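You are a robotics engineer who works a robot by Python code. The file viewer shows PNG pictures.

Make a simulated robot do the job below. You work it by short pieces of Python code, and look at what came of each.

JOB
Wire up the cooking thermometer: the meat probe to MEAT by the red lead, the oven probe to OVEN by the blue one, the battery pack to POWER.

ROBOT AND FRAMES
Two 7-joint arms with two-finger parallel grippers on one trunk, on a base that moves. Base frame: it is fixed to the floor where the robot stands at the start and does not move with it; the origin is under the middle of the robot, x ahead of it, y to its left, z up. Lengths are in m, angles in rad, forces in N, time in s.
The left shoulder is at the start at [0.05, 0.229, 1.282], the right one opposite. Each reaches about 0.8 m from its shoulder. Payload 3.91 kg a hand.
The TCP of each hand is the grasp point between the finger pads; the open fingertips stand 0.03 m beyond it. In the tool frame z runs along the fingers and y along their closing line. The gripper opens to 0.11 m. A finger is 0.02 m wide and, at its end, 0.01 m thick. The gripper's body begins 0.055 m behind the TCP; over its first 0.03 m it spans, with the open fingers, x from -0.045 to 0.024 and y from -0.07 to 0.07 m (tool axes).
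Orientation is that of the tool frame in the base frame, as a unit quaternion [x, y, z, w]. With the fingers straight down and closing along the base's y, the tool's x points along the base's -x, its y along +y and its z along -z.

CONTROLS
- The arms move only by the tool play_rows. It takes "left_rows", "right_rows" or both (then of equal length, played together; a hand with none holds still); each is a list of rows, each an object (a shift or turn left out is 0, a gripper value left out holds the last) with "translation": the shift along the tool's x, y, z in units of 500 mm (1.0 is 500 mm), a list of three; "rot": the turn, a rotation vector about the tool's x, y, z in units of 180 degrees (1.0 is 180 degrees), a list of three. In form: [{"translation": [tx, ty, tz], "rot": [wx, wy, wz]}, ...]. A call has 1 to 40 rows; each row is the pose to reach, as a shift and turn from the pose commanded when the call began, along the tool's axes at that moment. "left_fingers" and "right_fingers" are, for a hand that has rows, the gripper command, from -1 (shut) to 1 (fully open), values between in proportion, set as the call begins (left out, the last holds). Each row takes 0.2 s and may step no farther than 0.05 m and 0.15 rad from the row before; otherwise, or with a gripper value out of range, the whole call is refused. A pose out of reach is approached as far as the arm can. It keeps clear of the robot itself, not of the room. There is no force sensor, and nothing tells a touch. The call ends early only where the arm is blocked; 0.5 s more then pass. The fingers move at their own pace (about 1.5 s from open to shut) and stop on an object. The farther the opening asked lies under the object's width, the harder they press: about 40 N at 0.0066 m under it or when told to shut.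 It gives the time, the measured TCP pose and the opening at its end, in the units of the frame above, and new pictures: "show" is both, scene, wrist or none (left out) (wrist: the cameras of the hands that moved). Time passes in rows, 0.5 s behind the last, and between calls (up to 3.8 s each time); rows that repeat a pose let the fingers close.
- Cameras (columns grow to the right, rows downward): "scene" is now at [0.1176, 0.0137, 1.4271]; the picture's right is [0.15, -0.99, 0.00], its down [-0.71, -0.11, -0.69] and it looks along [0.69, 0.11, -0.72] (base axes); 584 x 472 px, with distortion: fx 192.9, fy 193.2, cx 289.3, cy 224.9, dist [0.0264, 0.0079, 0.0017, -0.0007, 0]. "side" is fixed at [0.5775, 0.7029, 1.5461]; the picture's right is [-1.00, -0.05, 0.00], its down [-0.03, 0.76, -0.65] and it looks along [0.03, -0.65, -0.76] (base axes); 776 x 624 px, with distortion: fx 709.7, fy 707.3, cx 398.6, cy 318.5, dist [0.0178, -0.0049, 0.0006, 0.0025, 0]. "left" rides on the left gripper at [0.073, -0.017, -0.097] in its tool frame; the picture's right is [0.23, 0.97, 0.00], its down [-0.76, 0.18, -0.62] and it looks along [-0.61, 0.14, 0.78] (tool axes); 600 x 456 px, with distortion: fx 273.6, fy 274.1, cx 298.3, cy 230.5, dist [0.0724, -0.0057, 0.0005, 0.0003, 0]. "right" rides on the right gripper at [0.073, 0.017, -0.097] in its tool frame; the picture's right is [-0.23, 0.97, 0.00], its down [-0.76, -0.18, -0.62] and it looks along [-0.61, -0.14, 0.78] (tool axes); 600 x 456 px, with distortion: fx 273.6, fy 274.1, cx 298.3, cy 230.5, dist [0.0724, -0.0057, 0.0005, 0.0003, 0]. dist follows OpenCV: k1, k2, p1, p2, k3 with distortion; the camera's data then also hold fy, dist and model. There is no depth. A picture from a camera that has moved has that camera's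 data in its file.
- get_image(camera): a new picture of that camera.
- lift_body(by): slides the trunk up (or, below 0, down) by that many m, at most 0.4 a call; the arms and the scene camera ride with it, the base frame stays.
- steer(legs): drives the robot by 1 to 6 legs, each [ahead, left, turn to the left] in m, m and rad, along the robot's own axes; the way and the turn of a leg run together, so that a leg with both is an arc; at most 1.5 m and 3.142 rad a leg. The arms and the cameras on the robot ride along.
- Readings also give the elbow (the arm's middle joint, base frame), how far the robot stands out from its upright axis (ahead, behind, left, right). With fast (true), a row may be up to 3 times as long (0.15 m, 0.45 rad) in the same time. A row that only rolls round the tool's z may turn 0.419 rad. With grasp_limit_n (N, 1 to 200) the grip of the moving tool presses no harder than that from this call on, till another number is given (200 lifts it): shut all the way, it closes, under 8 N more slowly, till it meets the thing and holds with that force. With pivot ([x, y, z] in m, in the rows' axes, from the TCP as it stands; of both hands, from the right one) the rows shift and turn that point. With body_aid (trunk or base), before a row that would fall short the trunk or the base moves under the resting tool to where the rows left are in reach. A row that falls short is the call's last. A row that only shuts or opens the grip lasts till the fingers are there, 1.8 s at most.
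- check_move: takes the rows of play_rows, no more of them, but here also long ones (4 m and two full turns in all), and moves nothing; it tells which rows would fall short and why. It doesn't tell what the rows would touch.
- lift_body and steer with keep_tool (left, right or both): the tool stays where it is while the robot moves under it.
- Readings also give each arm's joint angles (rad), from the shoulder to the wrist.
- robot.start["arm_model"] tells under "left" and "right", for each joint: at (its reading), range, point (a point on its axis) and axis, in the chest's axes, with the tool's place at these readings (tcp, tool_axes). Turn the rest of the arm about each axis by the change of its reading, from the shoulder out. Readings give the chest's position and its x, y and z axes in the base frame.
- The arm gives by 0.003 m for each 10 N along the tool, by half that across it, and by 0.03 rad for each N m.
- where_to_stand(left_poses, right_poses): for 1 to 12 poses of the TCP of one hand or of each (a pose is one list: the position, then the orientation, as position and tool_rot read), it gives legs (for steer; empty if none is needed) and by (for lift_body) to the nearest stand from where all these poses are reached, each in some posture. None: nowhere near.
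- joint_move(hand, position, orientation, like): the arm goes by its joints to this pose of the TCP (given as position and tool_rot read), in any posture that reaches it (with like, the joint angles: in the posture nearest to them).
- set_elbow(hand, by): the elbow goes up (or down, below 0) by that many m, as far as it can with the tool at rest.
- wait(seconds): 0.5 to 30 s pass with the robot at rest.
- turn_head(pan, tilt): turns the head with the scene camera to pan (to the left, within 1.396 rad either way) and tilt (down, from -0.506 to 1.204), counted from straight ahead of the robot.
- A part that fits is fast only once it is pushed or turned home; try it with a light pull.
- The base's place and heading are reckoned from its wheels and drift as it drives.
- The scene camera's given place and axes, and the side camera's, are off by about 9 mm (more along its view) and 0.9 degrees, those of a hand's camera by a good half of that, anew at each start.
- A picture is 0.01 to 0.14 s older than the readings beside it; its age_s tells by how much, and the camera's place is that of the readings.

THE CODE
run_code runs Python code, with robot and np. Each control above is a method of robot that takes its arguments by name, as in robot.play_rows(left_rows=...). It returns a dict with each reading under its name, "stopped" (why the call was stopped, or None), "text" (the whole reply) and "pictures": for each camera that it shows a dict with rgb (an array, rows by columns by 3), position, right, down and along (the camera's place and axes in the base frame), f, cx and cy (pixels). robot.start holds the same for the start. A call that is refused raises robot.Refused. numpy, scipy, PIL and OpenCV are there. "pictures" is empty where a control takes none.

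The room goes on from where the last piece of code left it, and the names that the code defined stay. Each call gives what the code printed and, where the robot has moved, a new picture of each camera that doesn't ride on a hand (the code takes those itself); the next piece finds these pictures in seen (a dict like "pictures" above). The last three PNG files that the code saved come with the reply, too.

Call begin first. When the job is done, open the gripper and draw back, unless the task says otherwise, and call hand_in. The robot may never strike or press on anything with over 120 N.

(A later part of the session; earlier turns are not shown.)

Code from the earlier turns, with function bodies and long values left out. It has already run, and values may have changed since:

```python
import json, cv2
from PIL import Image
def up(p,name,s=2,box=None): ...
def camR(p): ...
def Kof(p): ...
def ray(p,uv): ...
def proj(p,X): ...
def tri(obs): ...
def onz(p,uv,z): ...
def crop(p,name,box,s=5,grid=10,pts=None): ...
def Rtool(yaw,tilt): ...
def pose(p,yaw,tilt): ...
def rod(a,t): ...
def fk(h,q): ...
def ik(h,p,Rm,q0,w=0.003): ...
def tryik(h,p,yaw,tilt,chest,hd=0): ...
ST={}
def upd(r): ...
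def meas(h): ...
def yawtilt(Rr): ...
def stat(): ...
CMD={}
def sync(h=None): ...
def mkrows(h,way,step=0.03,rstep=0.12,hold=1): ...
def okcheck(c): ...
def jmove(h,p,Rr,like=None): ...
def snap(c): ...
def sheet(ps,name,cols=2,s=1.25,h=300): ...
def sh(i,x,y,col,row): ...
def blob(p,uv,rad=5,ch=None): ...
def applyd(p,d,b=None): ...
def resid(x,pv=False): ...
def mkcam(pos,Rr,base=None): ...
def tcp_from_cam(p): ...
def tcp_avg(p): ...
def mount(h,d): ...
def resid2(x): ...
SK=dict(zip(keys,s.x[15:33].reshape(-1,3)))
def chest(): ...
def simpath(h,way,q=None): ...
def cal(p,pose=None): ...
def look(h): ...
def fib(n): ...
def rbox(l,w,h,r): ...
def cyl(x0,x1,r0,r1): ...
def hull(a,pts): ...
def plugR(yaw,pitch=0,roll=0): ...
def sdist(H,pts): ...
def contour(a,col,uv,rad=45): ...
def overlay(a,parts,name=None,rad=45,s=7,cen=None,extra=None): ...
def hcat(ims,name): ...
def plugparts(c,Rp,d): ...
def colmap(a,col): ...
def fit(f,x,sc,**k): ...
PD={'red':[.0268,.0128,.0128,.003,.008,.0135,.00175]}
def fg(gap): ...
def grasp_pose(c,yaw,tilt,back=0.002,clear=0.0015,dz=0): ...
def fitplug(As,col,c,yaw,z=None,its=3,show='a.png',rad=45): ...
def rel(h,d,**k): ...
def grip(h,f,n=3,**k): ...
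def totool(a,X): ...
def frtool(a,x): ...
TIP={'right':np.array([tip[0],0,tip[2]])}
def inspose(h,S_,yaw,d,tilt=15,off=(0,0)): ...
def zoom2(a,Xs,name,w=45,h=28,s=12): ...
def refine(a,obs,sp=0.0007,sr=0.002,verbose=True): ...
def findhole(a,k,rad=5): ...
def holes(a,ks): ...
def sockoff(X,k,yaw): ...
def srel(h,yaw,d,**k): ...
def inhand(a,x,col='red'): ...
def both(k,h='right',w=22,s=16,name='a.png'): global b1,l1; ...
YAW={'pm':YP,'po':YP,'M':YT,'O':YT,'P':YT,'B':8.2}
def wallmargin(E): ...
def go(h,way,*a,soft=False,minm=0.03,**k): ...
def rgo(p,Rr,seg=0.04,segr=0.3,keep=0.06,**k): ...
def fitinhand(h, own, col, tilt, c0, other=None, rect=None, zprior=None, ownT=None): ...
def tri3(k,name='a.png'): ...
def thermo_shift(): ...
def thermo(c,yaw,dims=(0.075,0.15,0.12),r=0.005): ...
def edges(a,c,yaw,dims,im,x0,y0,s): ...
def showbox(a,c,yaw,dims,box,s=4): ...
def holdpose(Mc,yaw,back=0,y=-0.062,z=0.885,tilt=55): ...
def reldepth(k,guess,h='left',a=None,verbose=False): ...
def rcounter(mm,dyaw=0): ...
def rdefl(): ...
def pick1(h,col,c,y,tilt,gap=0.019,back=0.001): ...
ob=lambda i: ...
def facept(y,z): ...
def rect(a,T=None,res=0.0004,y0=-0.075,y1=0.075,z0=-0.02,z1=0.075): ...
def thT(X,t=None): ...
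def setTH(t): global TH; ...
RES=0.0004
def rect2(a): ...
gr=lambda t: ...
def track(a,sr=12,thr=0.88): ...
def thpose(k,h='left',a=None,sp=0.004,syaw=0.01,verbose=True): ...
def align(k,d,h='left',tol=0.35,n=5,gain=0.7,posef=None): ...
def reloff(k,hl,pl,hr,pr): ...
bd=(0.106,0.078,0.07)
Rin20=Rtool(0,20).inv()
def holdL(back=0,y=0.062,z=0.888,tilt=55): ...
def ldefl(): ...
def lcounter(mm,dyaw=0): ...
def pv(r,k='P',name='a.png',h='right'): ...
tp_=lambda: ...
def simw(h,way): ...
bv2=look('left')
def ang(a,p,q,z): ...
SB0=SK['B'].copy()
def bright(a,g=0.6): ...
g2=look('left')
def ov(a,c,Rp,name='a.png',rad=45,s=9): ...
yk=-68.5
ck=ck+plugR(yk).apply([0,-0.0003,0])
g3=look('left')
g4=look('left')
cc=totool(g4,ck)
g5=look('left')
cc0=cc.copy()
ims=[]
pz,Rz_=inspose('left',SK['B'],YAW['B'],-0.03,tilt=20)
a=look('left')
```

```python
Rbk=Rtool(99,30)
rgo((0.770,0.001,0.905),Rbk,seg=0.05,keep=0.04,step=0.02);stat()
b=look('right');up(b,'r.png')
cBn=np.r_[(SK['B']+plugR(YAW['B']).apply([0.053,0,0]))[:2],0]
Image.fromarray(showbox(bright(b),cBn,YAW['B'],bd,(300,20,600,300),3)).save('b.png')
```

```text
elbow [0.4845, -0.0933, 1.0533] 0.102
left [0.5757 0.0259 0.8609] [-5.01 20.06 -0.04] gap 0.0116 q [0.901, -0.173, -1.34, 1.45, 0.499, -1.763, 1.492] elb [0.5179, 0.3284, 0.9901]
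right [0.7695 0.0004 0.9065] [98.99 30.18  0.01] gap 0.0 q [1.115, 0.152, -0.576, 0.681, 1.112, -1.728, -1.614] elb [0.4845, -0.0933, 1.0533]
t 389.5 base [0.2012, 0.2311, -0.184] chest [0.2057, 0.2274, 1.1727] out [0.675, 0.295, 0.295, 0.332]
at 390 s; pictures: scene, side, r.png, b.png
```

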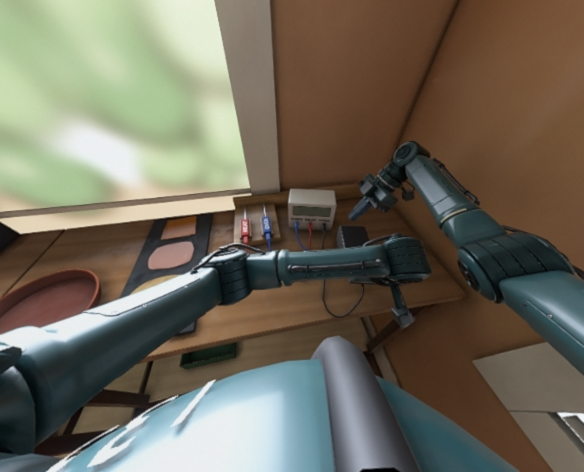

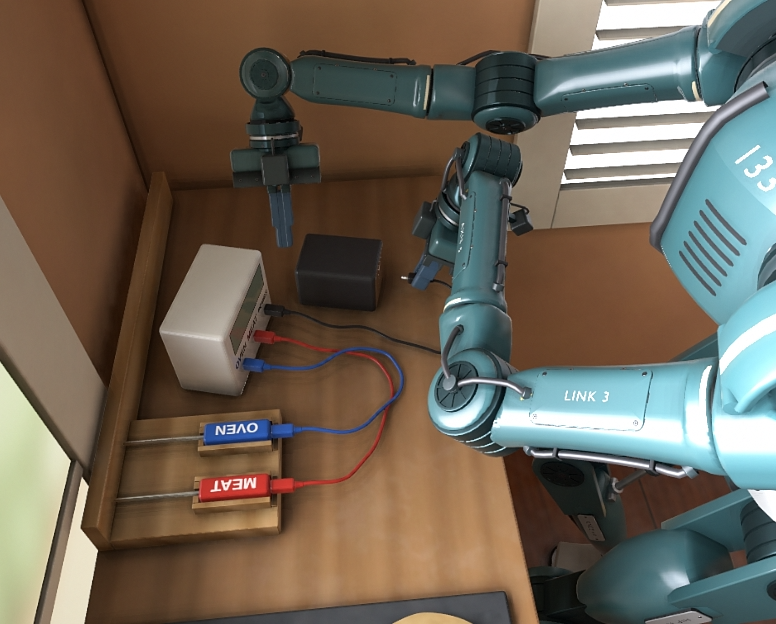

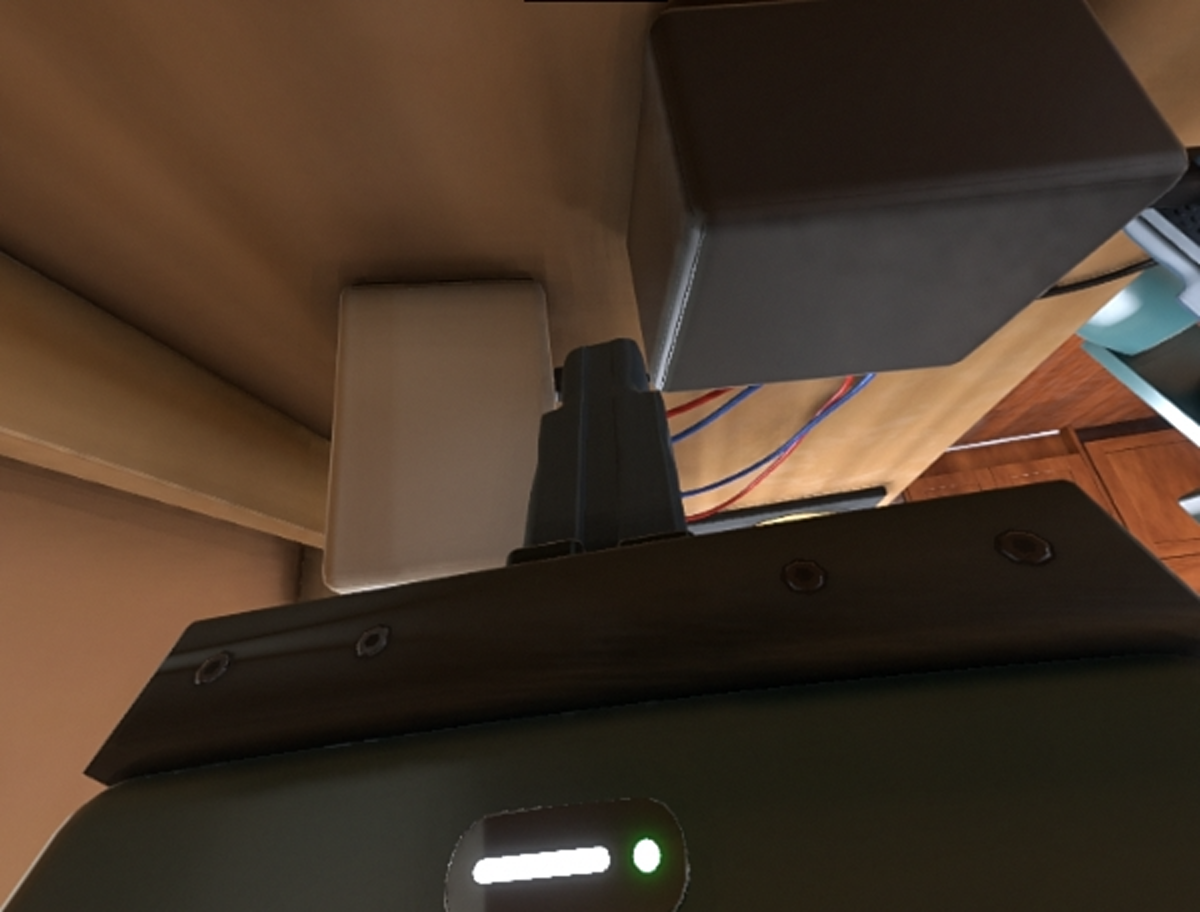

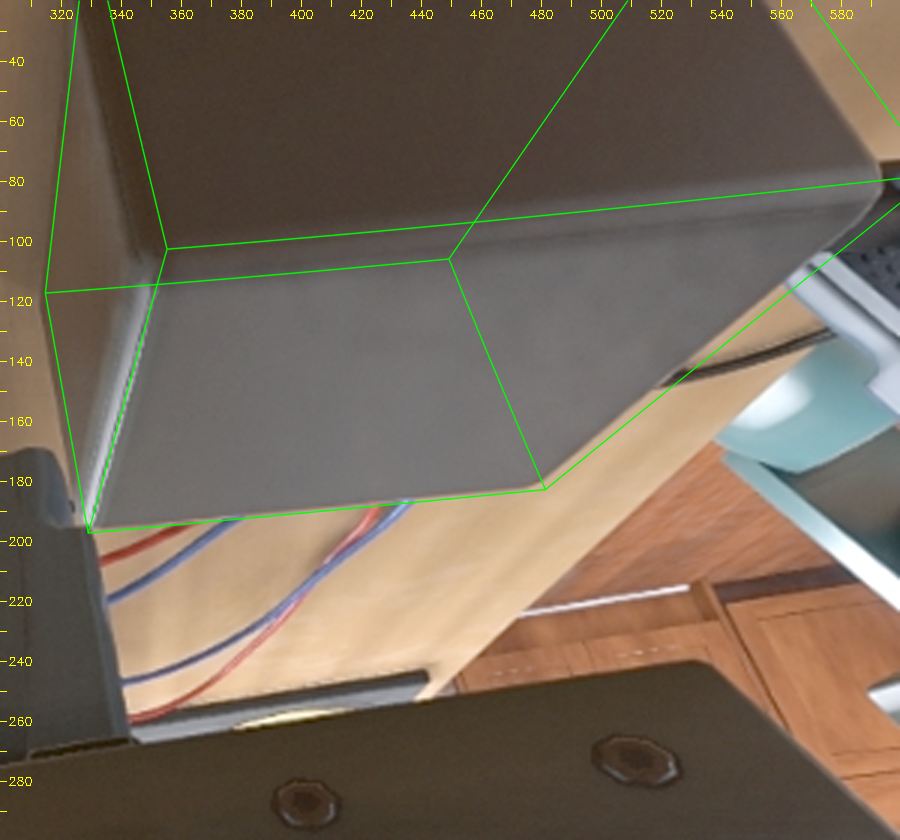

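```python
upd(robot.set_elbow(hand='right',by=0.02));print(ST['right_elbow'],wallmargin(ST['right_elbow']))
rgo((0.771,0.000,0.843),Rbk,seg=0.035,keep=0.04,step=0.012);stat()
b=look('right');up(b,'r.png')
def brect(a):
    ys=np.arange(0.045,-0.045,-RES);zs=np.arange(0.04,-0.04,-RES);Y,Z=np.meshgrid(ys,zs)
    X=SK['B']+plugR(YAW['B']).apply(np.c_[np.zeros(Y.size),Y.ravel(),Z.ravel()])
    uv=proj(a,X).reshape(*Y.shape,2).astype(np.float32);return cv2.remap(a['rgb'],uv[...,0],uv[...,1],cv2.INTER_CUBIC)
bv2r=refine(bv2,[(SK['B'],(285.8,217.1),0.05)])
BT=brect(bv2r);a=look('left')
hcat([cv2.resize(bright({'rgb':t})['rgb'],None,fx=3,fy=3) for t in(BT,brect(a))],'a.png')
```

```text
[0.4868, -0.1139, 1.0694] 0.08134800000000003
elbow [0.4909, -0.0872, 1.0598] 0.107
left [0.5759 0.0261 0.8607] [-5.01 20.06 -0.04] gap 0.0118 q [0.901, -0.173, -1.34, 1.45, 0.499, -1.765, 1.492] elb [0.5184, 0.3262, 0.9893]
right [0.7723 0.0011 0.8446] [98.81 30.26 -0.03] gap 0.0 q [1.155, 0.143, -0.892, 0.456, 1.377, -1.524, -1.742] elb [0.4909, -0.0872, 1.0598]
t 392.6 base [0.2013, 0.2311, -0.184] chest [0.206, 0.2275, 1.1726] out [0.675, 0.295, 0.295, 0.326]
refine left [-0.01 -0.03 -0.01 -0.01  0.01 -0.01] res [-0. -0.]
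at 393 s; pictures: scene, side, r.png, a.png
```

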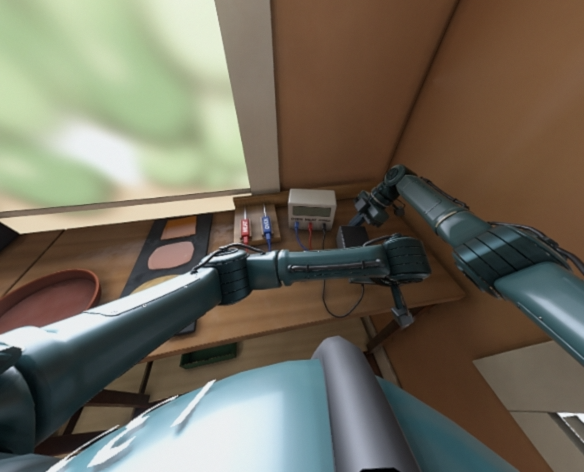

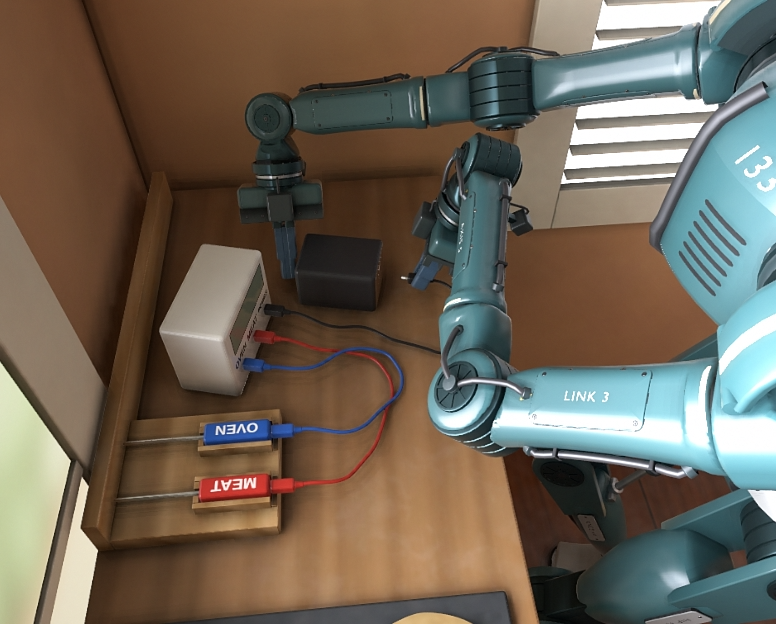

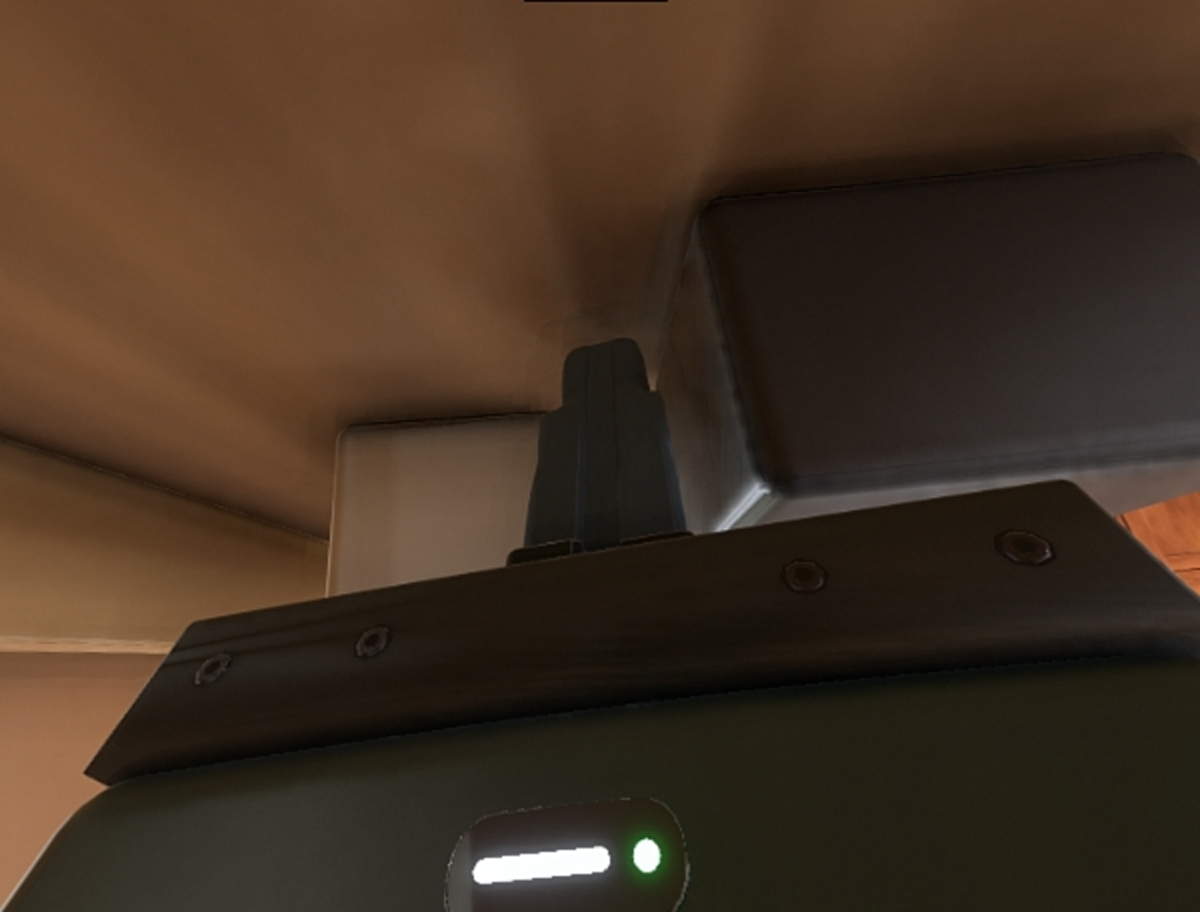

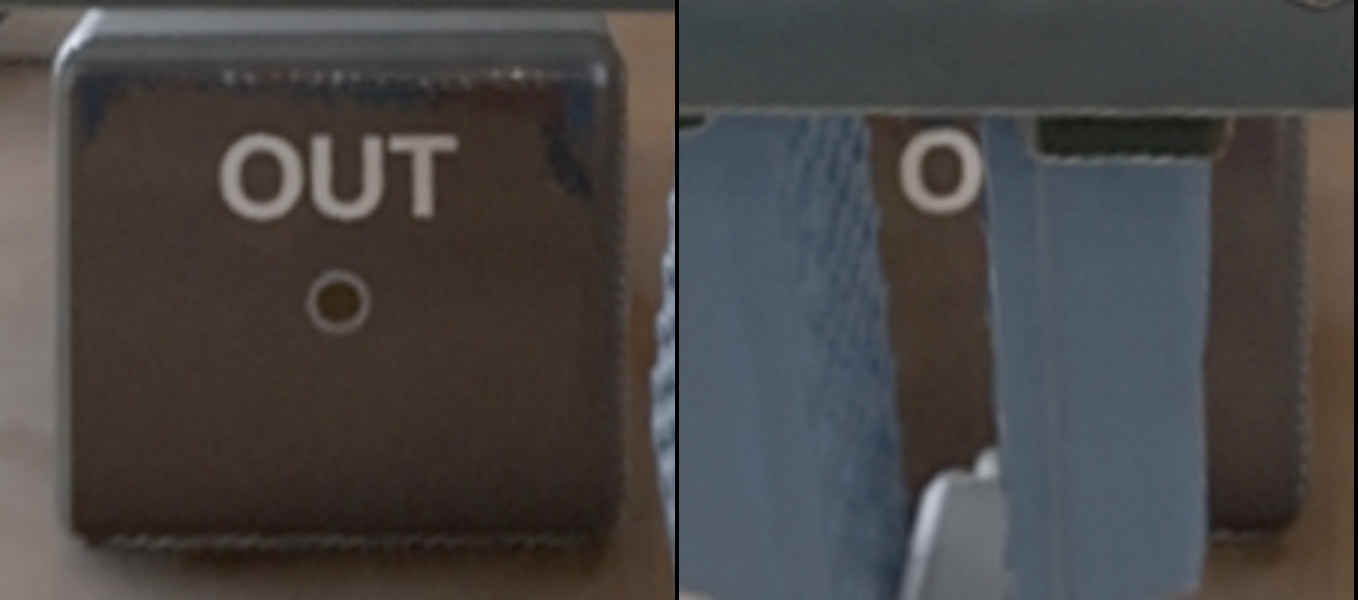

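```python
from scipy.optimize import minimize
from scipy.ndimage import map_coordinates
BTg=cv2.GaussianBlur(cv2.cvtColor(BT,cv2.COLOR_RGB2GRAY).astype(np.float32),(0,0),0.8)
def rays(a,uv):
    K=np.array([[273.6,0,298.3],[0,274.1,230.5],[0,0,1]]);D=np.array([0.0724,-0.0057,0.0005,0.0003,0])
    return np.array([onz(a,p,0.7) for p in uv])-np.array(a['position'])
UU,VV=np.meshgrid(np.arange(296,312),np.arange(224,272));WIN=np.c_[UU.ravel(),VV.ravel()]
_a=look('left');_r=rays(_a,WIN.astype(float));RT=_a['T'][1].inv().apply(_r)
def btrack(a):
    Rs=plugR(YAW['B']);o=Rs.inv().apply(np.array(a['position'])-SK['B']);d=Rs.inv().apply(a['T'][1].apply(RT))
    P_=o+d*(-o[0]/d[:,0])[:,None];g=cv2.cvtColor(a['rgb'],cv2.COLOR_RGB2GRAY).astype(float)[WIN[:,1],WIN[:,0]]
    m=(P_[:,2]>0.006)&(P_[:,2]<0.029)
    def sc(e,m):
        t=map_coordinates(BTg,[(0.04-(P_[m,2]+e[1]/1000))/RES,(0.045-(P_[m,1]+e[0]/1000))/RES],order=1)
        return -np.corrcoef(t,g[m])[0,1]
    best=min(((sc((y,z),(P_[:,2]+z/1000>0.006)&(P_[:,2]+z/1000<0.026)),y,z) for y in np.arange(-4,4.1,1) for z in np.arange(-10,8.1,1)))
    m=(P_[:,2]+best[2]/1000>0.006)&(P_[:,2]+best[2]/1000<0.026)
    s=minimize(lambda e:sc(e,m),best[1:],method='Nelder-Mead',options=dict(xatol=0.01,fatol=1e-5,initial_simplex=np.array(best[1:])+np.array([[0,0],[.5,0],[0,.5]])))
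    c=np.array([0,0.004,0.0165]);X=SK['B']+Rs.apply(c);Xs=SK['B']+Rs.apply(c-np.r_[0,s.x/1000])
    return X,proj(a,Xs),-s.fun,s.x
def bpose(k='B',h='left',sp=(0.001,0.001,0.0007),a=None):
    a=a or look('left');X,uv,q,e=btrack(a)
    r=refine(a,[(X,uv,0.1)],sp=np.array(sp),sr=0.0015,verbose=False)
    print('off',np.round(sockoff(frtool(r,TIP['left']),'B',YAW['B']),2),'raw',np.round(sockoff(frtool(a,TIP['left']),'B',YAW['B']),2),'ncc %.3f'%q,np.round(e,2),'defl',np.round(plugR(YAW['B']).inv().apply(a['T'][0]-CMD['left'][0])*1000,1),yawtilt(a['T'][1]))
    return r
r=bpose()
srel('right',YAW['B'],[-5,0,-1]);r=bpose();print(meas('right')[0])
srel('left',YAW['B'],[12,1,0.5]);r=bpose()
srel('left',YAW['B'],[10,0,0]);r=bpose()
sd=snap('side');hcat([zoom2(bright(r),np.array([SK['B'],frtool(r,TIP['left'])]),None,w=25,h=35,s=12),crop(bright(sd),None,(265,225,435,325),6)],'a.png')
```

```text
off [-30.61  -1.3   -1.29] raw [-30.05  -1.38  -0.71] ncc 0.989 [ 0.16 -0.85] defl [-0.1 -1.2 -0.7] [-5.02 20.04 -0.04]
off [-30.7   -1.27  -1.23] raw [-29.89  -0.52  -0.27] ncc 0.988 [-0.65 -1.35] defl [ 0.1 -0.3 -0.3] [-5.02 20.06 -0.05]
[0.7663 0.0009 0.8423]
off [-17.44   0.43  -0.56] raw [-17.06   0.87  -0.13] ncc 0.981 [-0.39 -0.63] defl [ 0.9  0.  -0.7] [-4.92 20.09 -0.05]
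off [-8.99  0.68 -0.39] raw [-9.02  2.24 -0.22] ncc 0.984 [-1.57 -0.16] defl [-1.   1.4 -0.7] [-5.   20.01 -0.02]
at 396 s; pictures: scene, side, a.png
```

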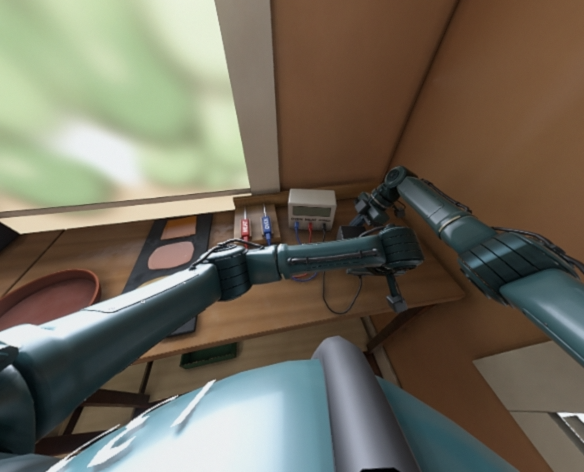

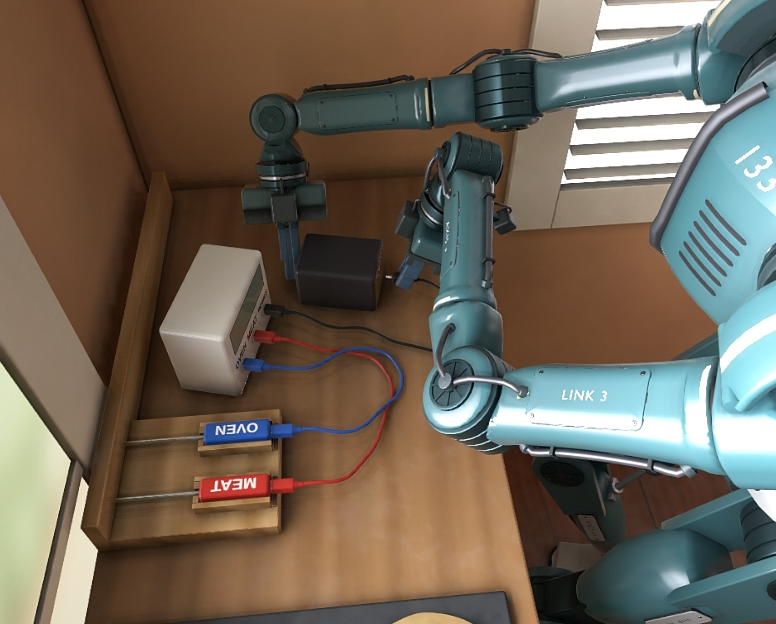

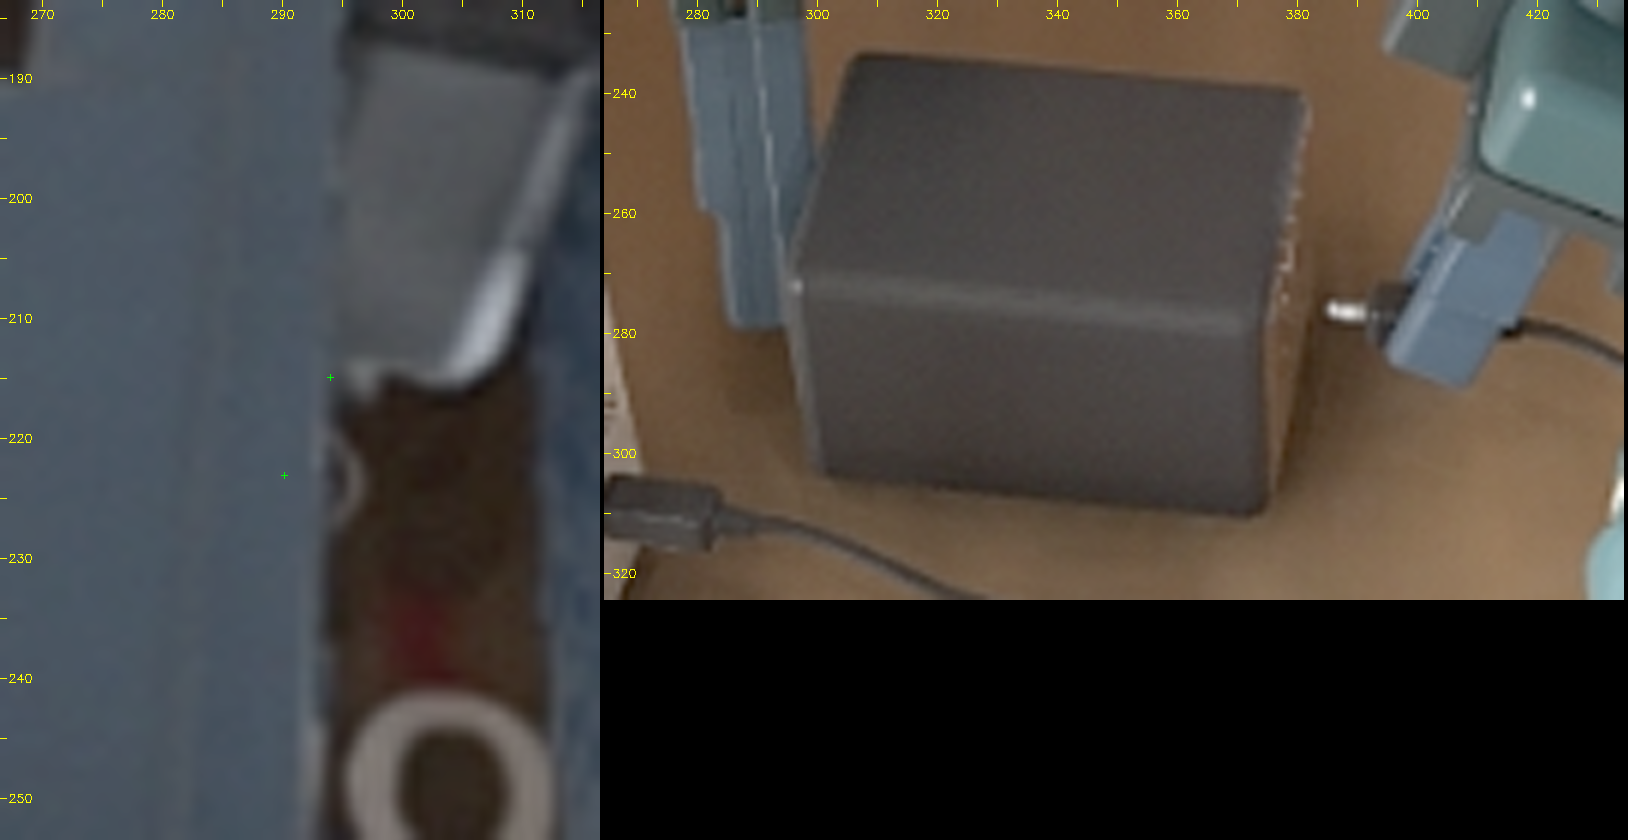

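```python
SK['B']=SB0+plugR(YAW['B']).apply([0.0005,-0.0001,0])
r=align('B',-3.0,'left',tol=0.3,posef=lambda k,h:bpose())
def bview(r):
    sd=snap('side');hcat([zoom2(bright(r),np.array([SK['B'],frtool(r,TIP['left'])]),None,w=22,h=35,s=12),crop(bright(sd),None,(360,255,420,305),16,5)],'a.png')
bview(r)
```

```text
off [-9.29  0.61 -0.23] raw [-9.52  2.34 -0.22] ncc 0.984 [-1.77  0.11] defl [-1.   1.4 -0.7] [-5.   20.01 -0.02]
off [-5.23  0.75 -1.59] raw [-5.56  1.51 -1.8 ] ncc 0.979 [-0.82  0.39] defl [-1.4  1.1 -2.4] [-5.   19.96 -0.11]
off [-4.3  -0.53  0.14] raw [-4.19  0.77  0.41] ncc 0.976 [-1.28 -0.33] defl [-1.7  0.9 -1.4] [-5.04 20.11 -0.07]
off [-2.1  -0.24  0.4 ] raw [-1.82  0.36  0.72] ncc 0.975 [-0.56 -0.48] defl [-0.2  0.  -1. ] [-4.96 20.09 -0.02]
off [-2.1  -0.31  0.52] raw [-1.81  0.19  0.83] ncc 0.975 [-0.45 -0.49] defl [ 0.4 -0.3 -0.6] [-5.03 20.1  -0.07]
off [-4.12  0.58  0.  ] raw [-3.81  1.93  0.45] ncc 0.975 [-1.31 -0.62] defl [-1.   1.3 -0.7] [-5.12 20.12 -0.05]
at 398 s; pictures: scene, side, a.png
```

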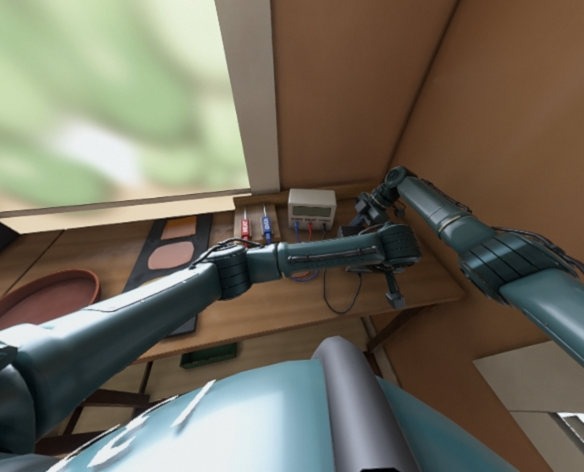

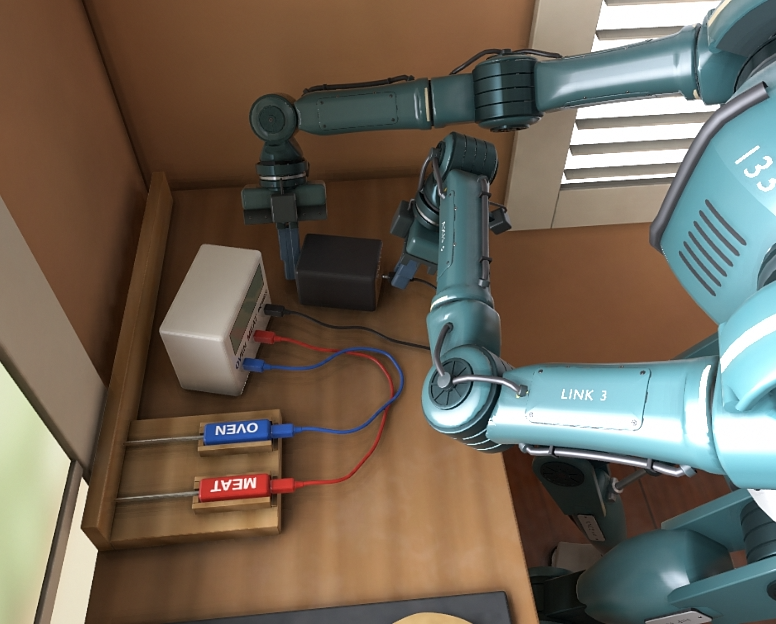

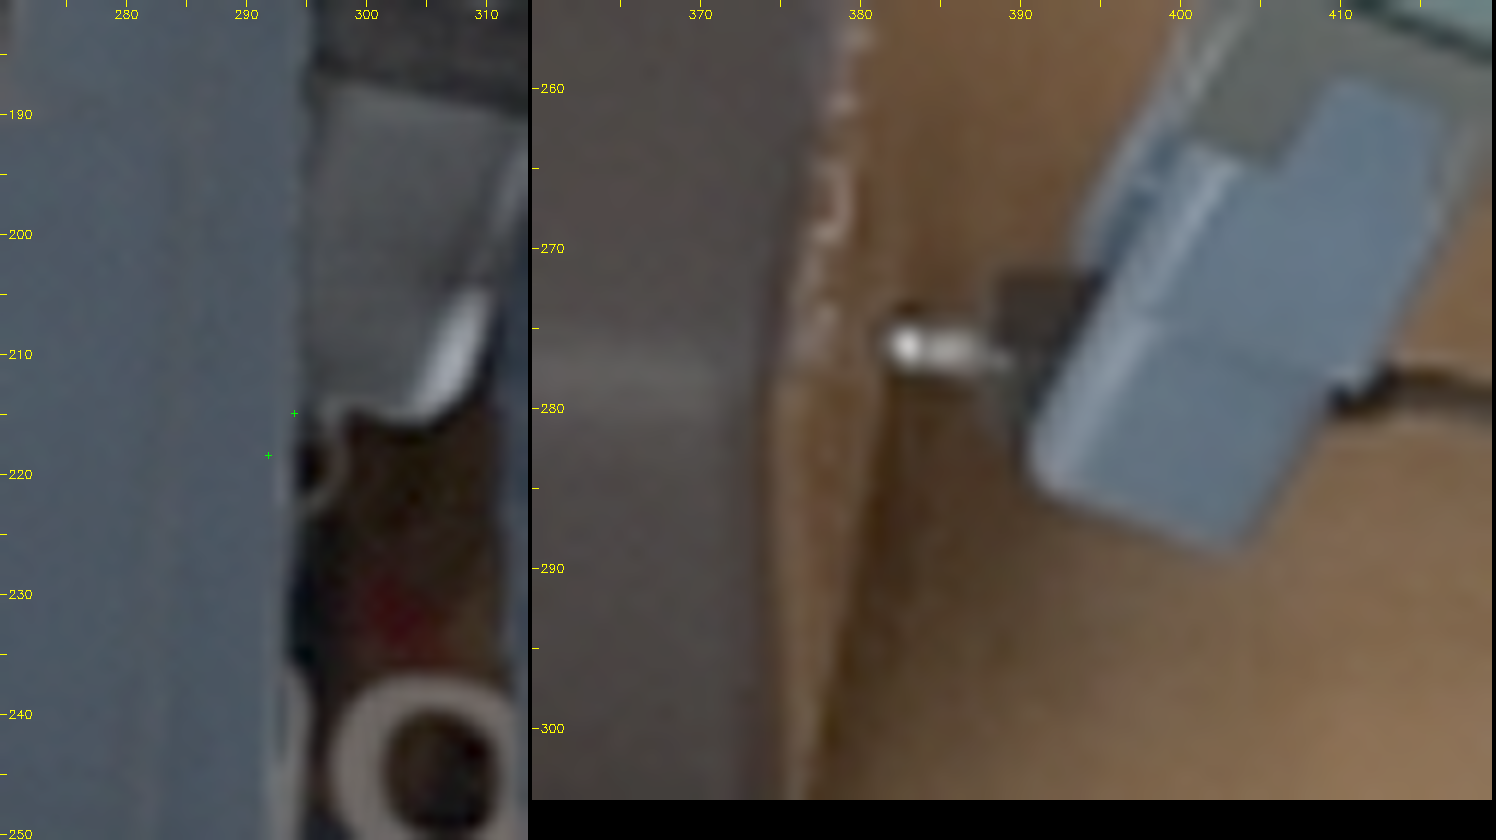

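```python
def rdf():
    a=look('right');print('   right defl',np.round(plugR(YAW['B']).inv().apply(a['T'][0]-CMD['right'][0])*1000,1),yawtilt(a['T'][1]))
rdf()
srel('left',YAW['B'],[1.5,-0.2,0],hold=1);r=bpose()
srel('left',YAW['B'],[1.5,0,0],hold=1);r=bpose()
srel('left',YAW['B'],[1.5,0,0],hold=1);r=bpose();rdf()
bview(r)
```

```text
right defl [-0.   0.5  0.5] [98.9  30.11  0.05]
off [-1.51  0.86  0.04] raw [-1.35  1.96  0.32] ncc 0.976 [-1.08 -0.37] defl [-0.   1.4 -0.8] [-4.97 20.09 -0.03]
off [-0.52  0.05  0.43] raw [-0.18  0.74  0.81] ncc 0.970 [-0.64 -0.58] defl [-0.3  0.2 -0.2] [-4.95 19.95  0.02]
off [1.11 0.14 0.08] raw [1.43 1.98 0.59] ncc 0.968 [-1.79 -0.7 ] defl [-0.1  1.4 -0.3] [-4.97 19.82  0.05]
   right defl [-0.2  0.5  0.6] [98.9  30.11  0.05]
at 400 s; pictures: scene, side, a.png
```

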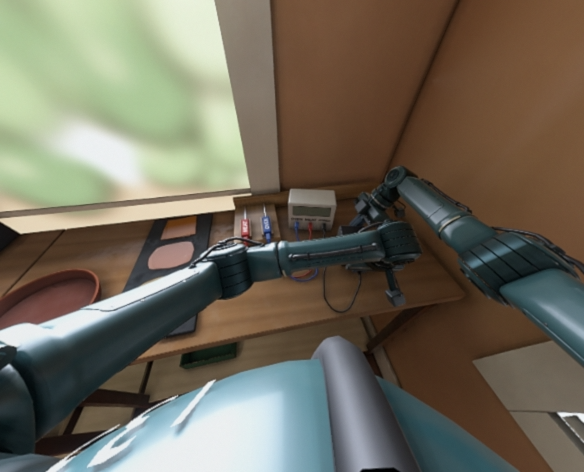

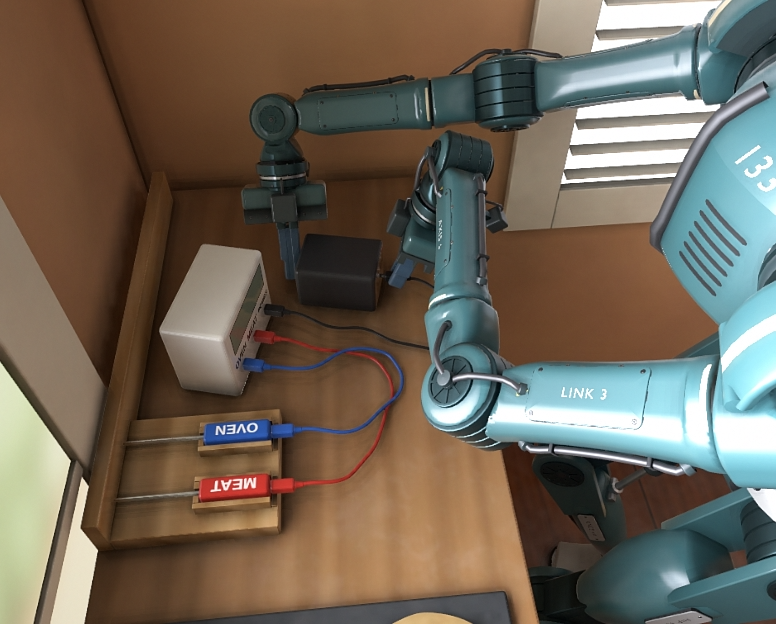

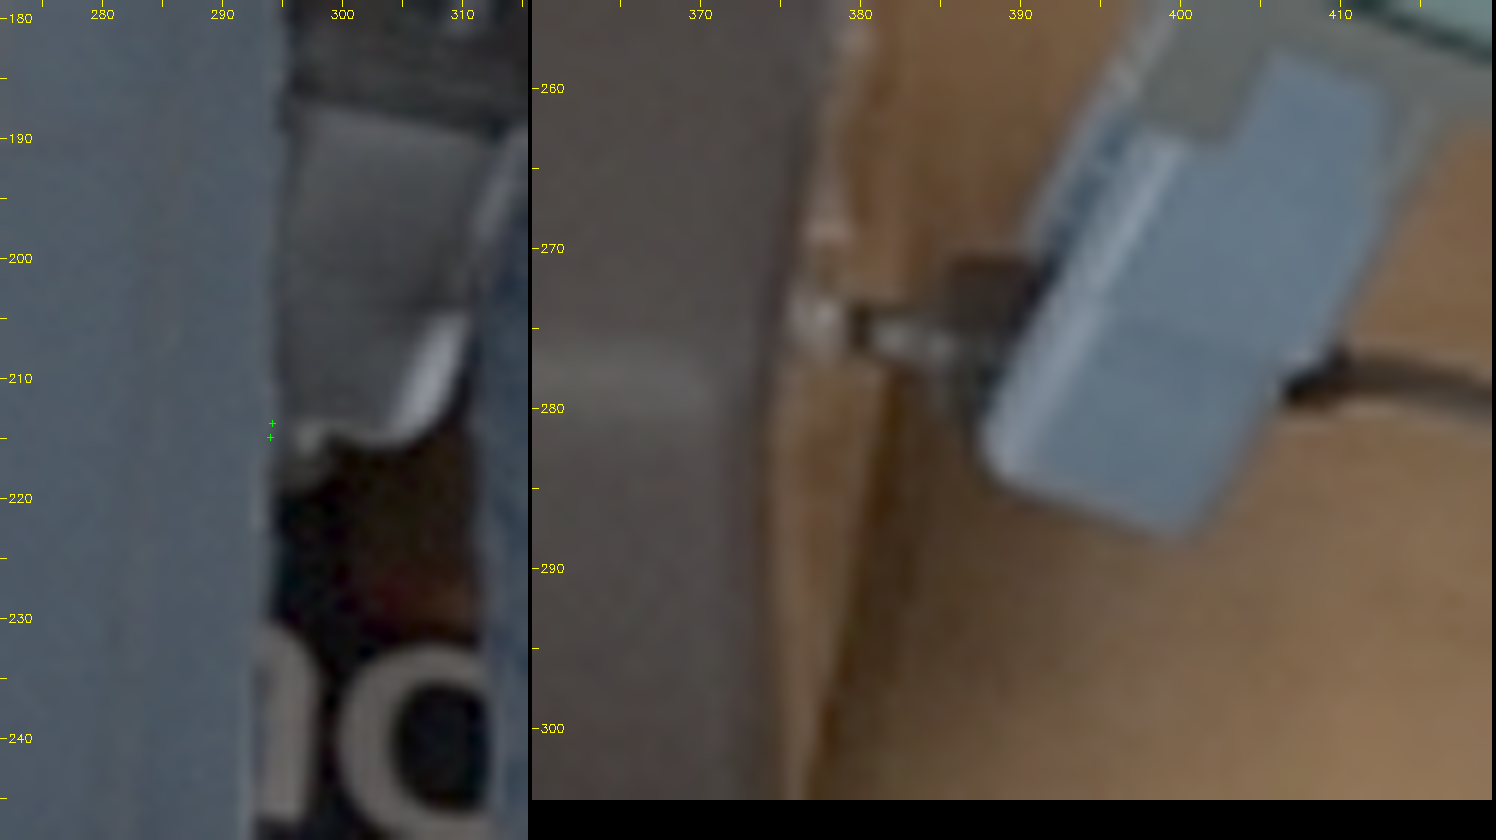

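```python
def bdepth():
    a=look('left');X,uv,q,e=btrack(a);Rs=plugR(YAW['B'])
    d=onz(a,uv,0.7)-np.array(a['position']);tip=frtool(a,TIP['left']);c=Rs.inv().apply(X-SK['B'])
    t=(tip[2]+c[2]-a['position'][2])/d[2];Xs=np.array(a['position'])+t*d;Sk=Xs-Rs.apply(c)
    off=Rs.inv().apply(tip-Sk)*1000
    print('depth',np.round(off[:2],2),'sock shift',np.round(Rs.inv().apply(Sk-SBref)*1000,1),'ncc %.3f'%q,'defl',np.round(Rs.inv().apply(a['T'][0]-CMD['left'][0])*1000,1),yawtilt(a['T'][1]))
    SK['B']=np.r_[Sk[:2],0.8352];return a
SBref=SK['B'].copy();a=bdepth()
for i in range(4):
    srel('left',YAW['B'],[2,0,0],hold=1);a=bdepth();rdf()
bview(a)
```

```text
depth [1.24 0.15] sock shift [0.2 1.8 0.6] ncc 0.967 defl [-0.1  1.4 -0.3] [-4.97 19.82  0.05]
depth [1.92 0.14] sock shift [-1.   1.1  1.2] ncc 0.970 defl [-2.7  0.4  0.2] [-4.75 19.94  0.2 ]
   right defl [-0.4  0.6  1.4] [98.85 30.1  -0.03]
depth [2.63 0.23] sock shift [ 1.1 -0.3  0.2] ncc 0.963 defl [-1.7 -0.7 -0.7] [-4.88 19.76  0.17]
   right defl [-0.3  0.4  1.1] [98.9  30.11  0.05]
depth [3.18 0.23] sock shift [ 1.1 -0.9  0.3] ncc 0.968 defl [-3.2 -1.3 -0.6] [-4.89 19.73  0.14]
   right defl [-0.2  0.3  1.2] [98.89 30.11  0.05]
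depth [4.07 0.26] sock shift [ 2.9 -1.4  0.2] ncc 0.958 defl [-2.4 -1.8 -0.5] [-4.91 19.46  0.17]
   right defl [ 0.8 -0.3  0.8] [98.81 30.12 -0.05]
at 402 s; pictures: scene, side, a.png
```

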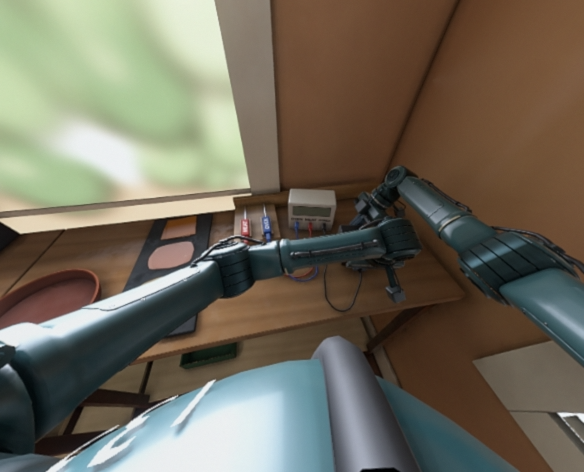

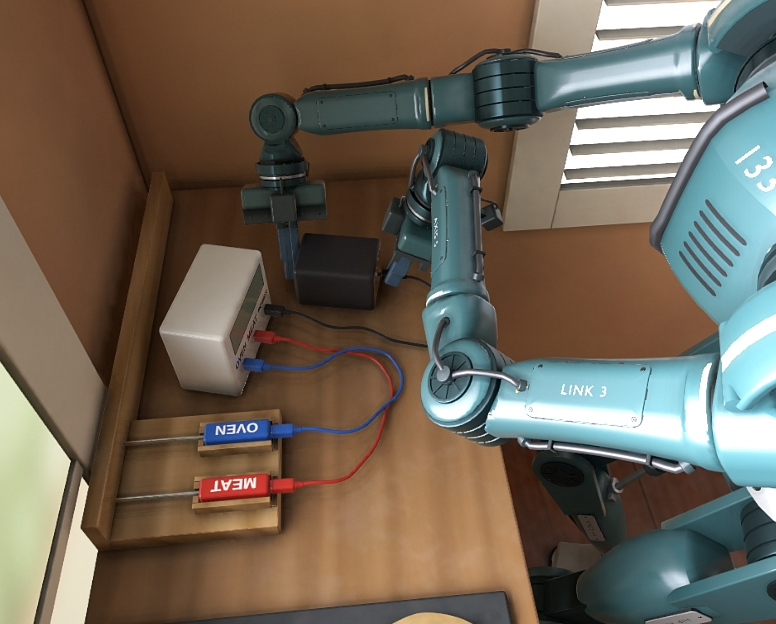

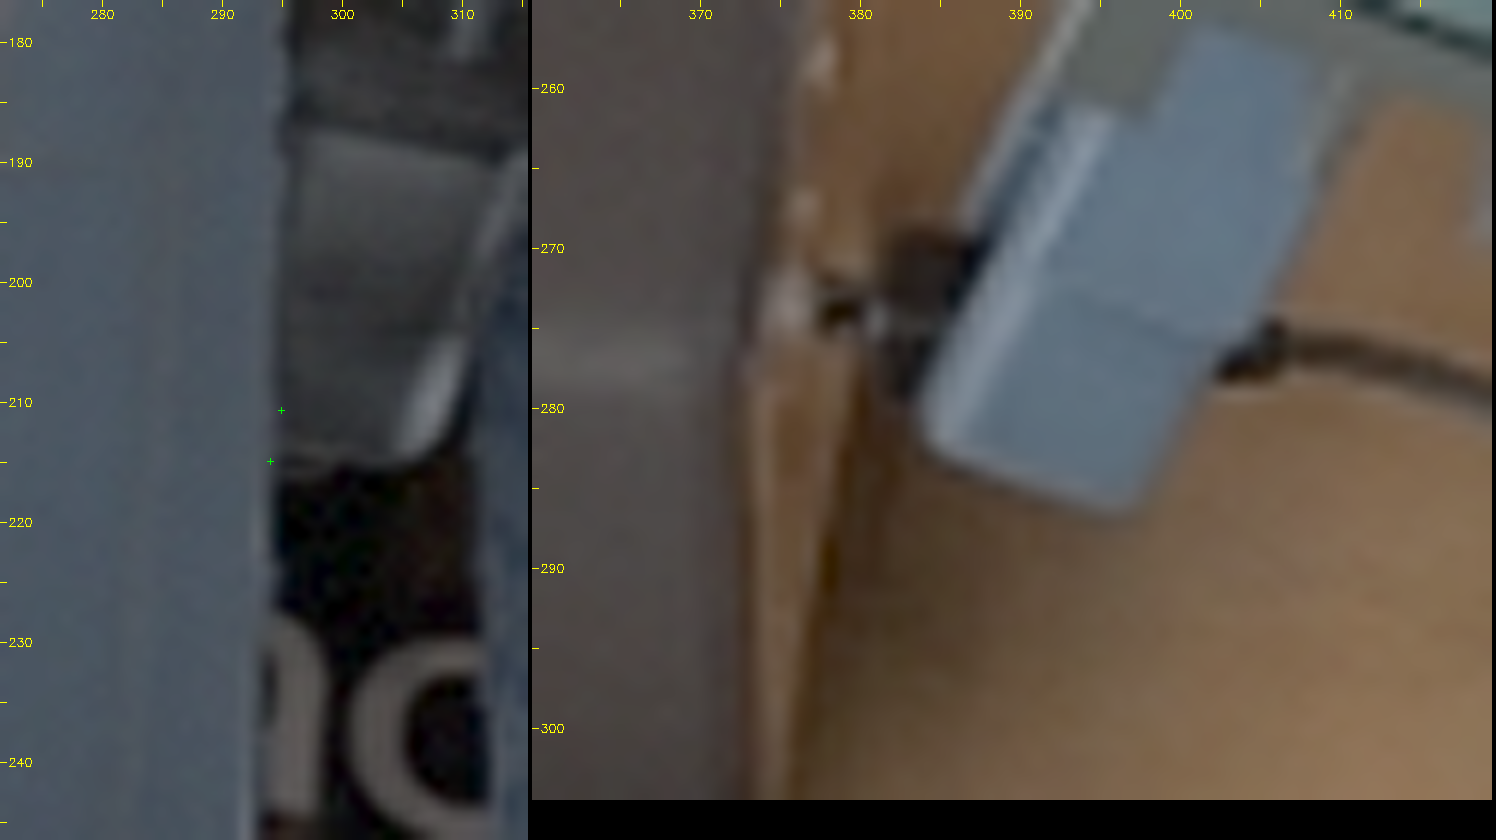

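```python
for i in range(4):
    srel('left',YAW['B'],[1.8,0.2 if i<2 else 0,0],hold=1);a=bdepth();rdf()
bview(a);stat()
```

```text
depth [4.2  0.26] sock shift [ 3.1 -1.4  0.9] ncc 0.959 defl [-3.9 -1.8  0.2] [-5.12 19.39  0.09]
   right defl [ 1.3 -0.2  1.8] [98.72 30.1  -0.13]
depth [4.69 0.29] sock shift [ 3.4 -1.   0.7] ncc 0.954 defl [-4.8 -1.5  0.1] [-5.1  19.31 -0.01]
   right defl [ 1.6 -0.2  1.8] [98.7  30.08 -0.15]
depth [6.85 0.28] sock shift [ 3.9 -1.7  0.4] ncc 0.937 defl [-4.1 -2.3 -0.3] [-5.04 19.48 -0.08]
   right defl [ 1.6 -0.2  1.8] [98.71 30.09 -0.13]
depth [8.4  0.23] sock shift [ 4.2 -1.2  0.6] ncc 0.914 defl [-4.  -1.8 -0.1] [-5.12 19.38 -0.12]
   right defl [ 1.6 -0.2  1.8] [98.71 30.09 -0.14]
left [0.6192 0.0224 0.8616] [-5.14 19.37 -0.17] gap 0.0118 q [0.948, -0.18, -1.286, 1.316, 0.529, -1.689, 1.388] elb [0.5276, 0.3261, 1.0011]
right [ 0.7678 -0.0006  0.8429] [98.69 30.07 -0.15] gap 0.0 q [1.129, 0.173, -0.89, 0.531, 1.375, -1.524, -1.705] elb [0.483, -0.0953, 1.0525]
t 404.1 base [0.2013, 0.2311, -0.184] chest [0.2057, 0.2274, 1.1726] out [0.671, 0.295, 0.295, 0.336]
at 404 s; pictures: scene, side, a.png
```

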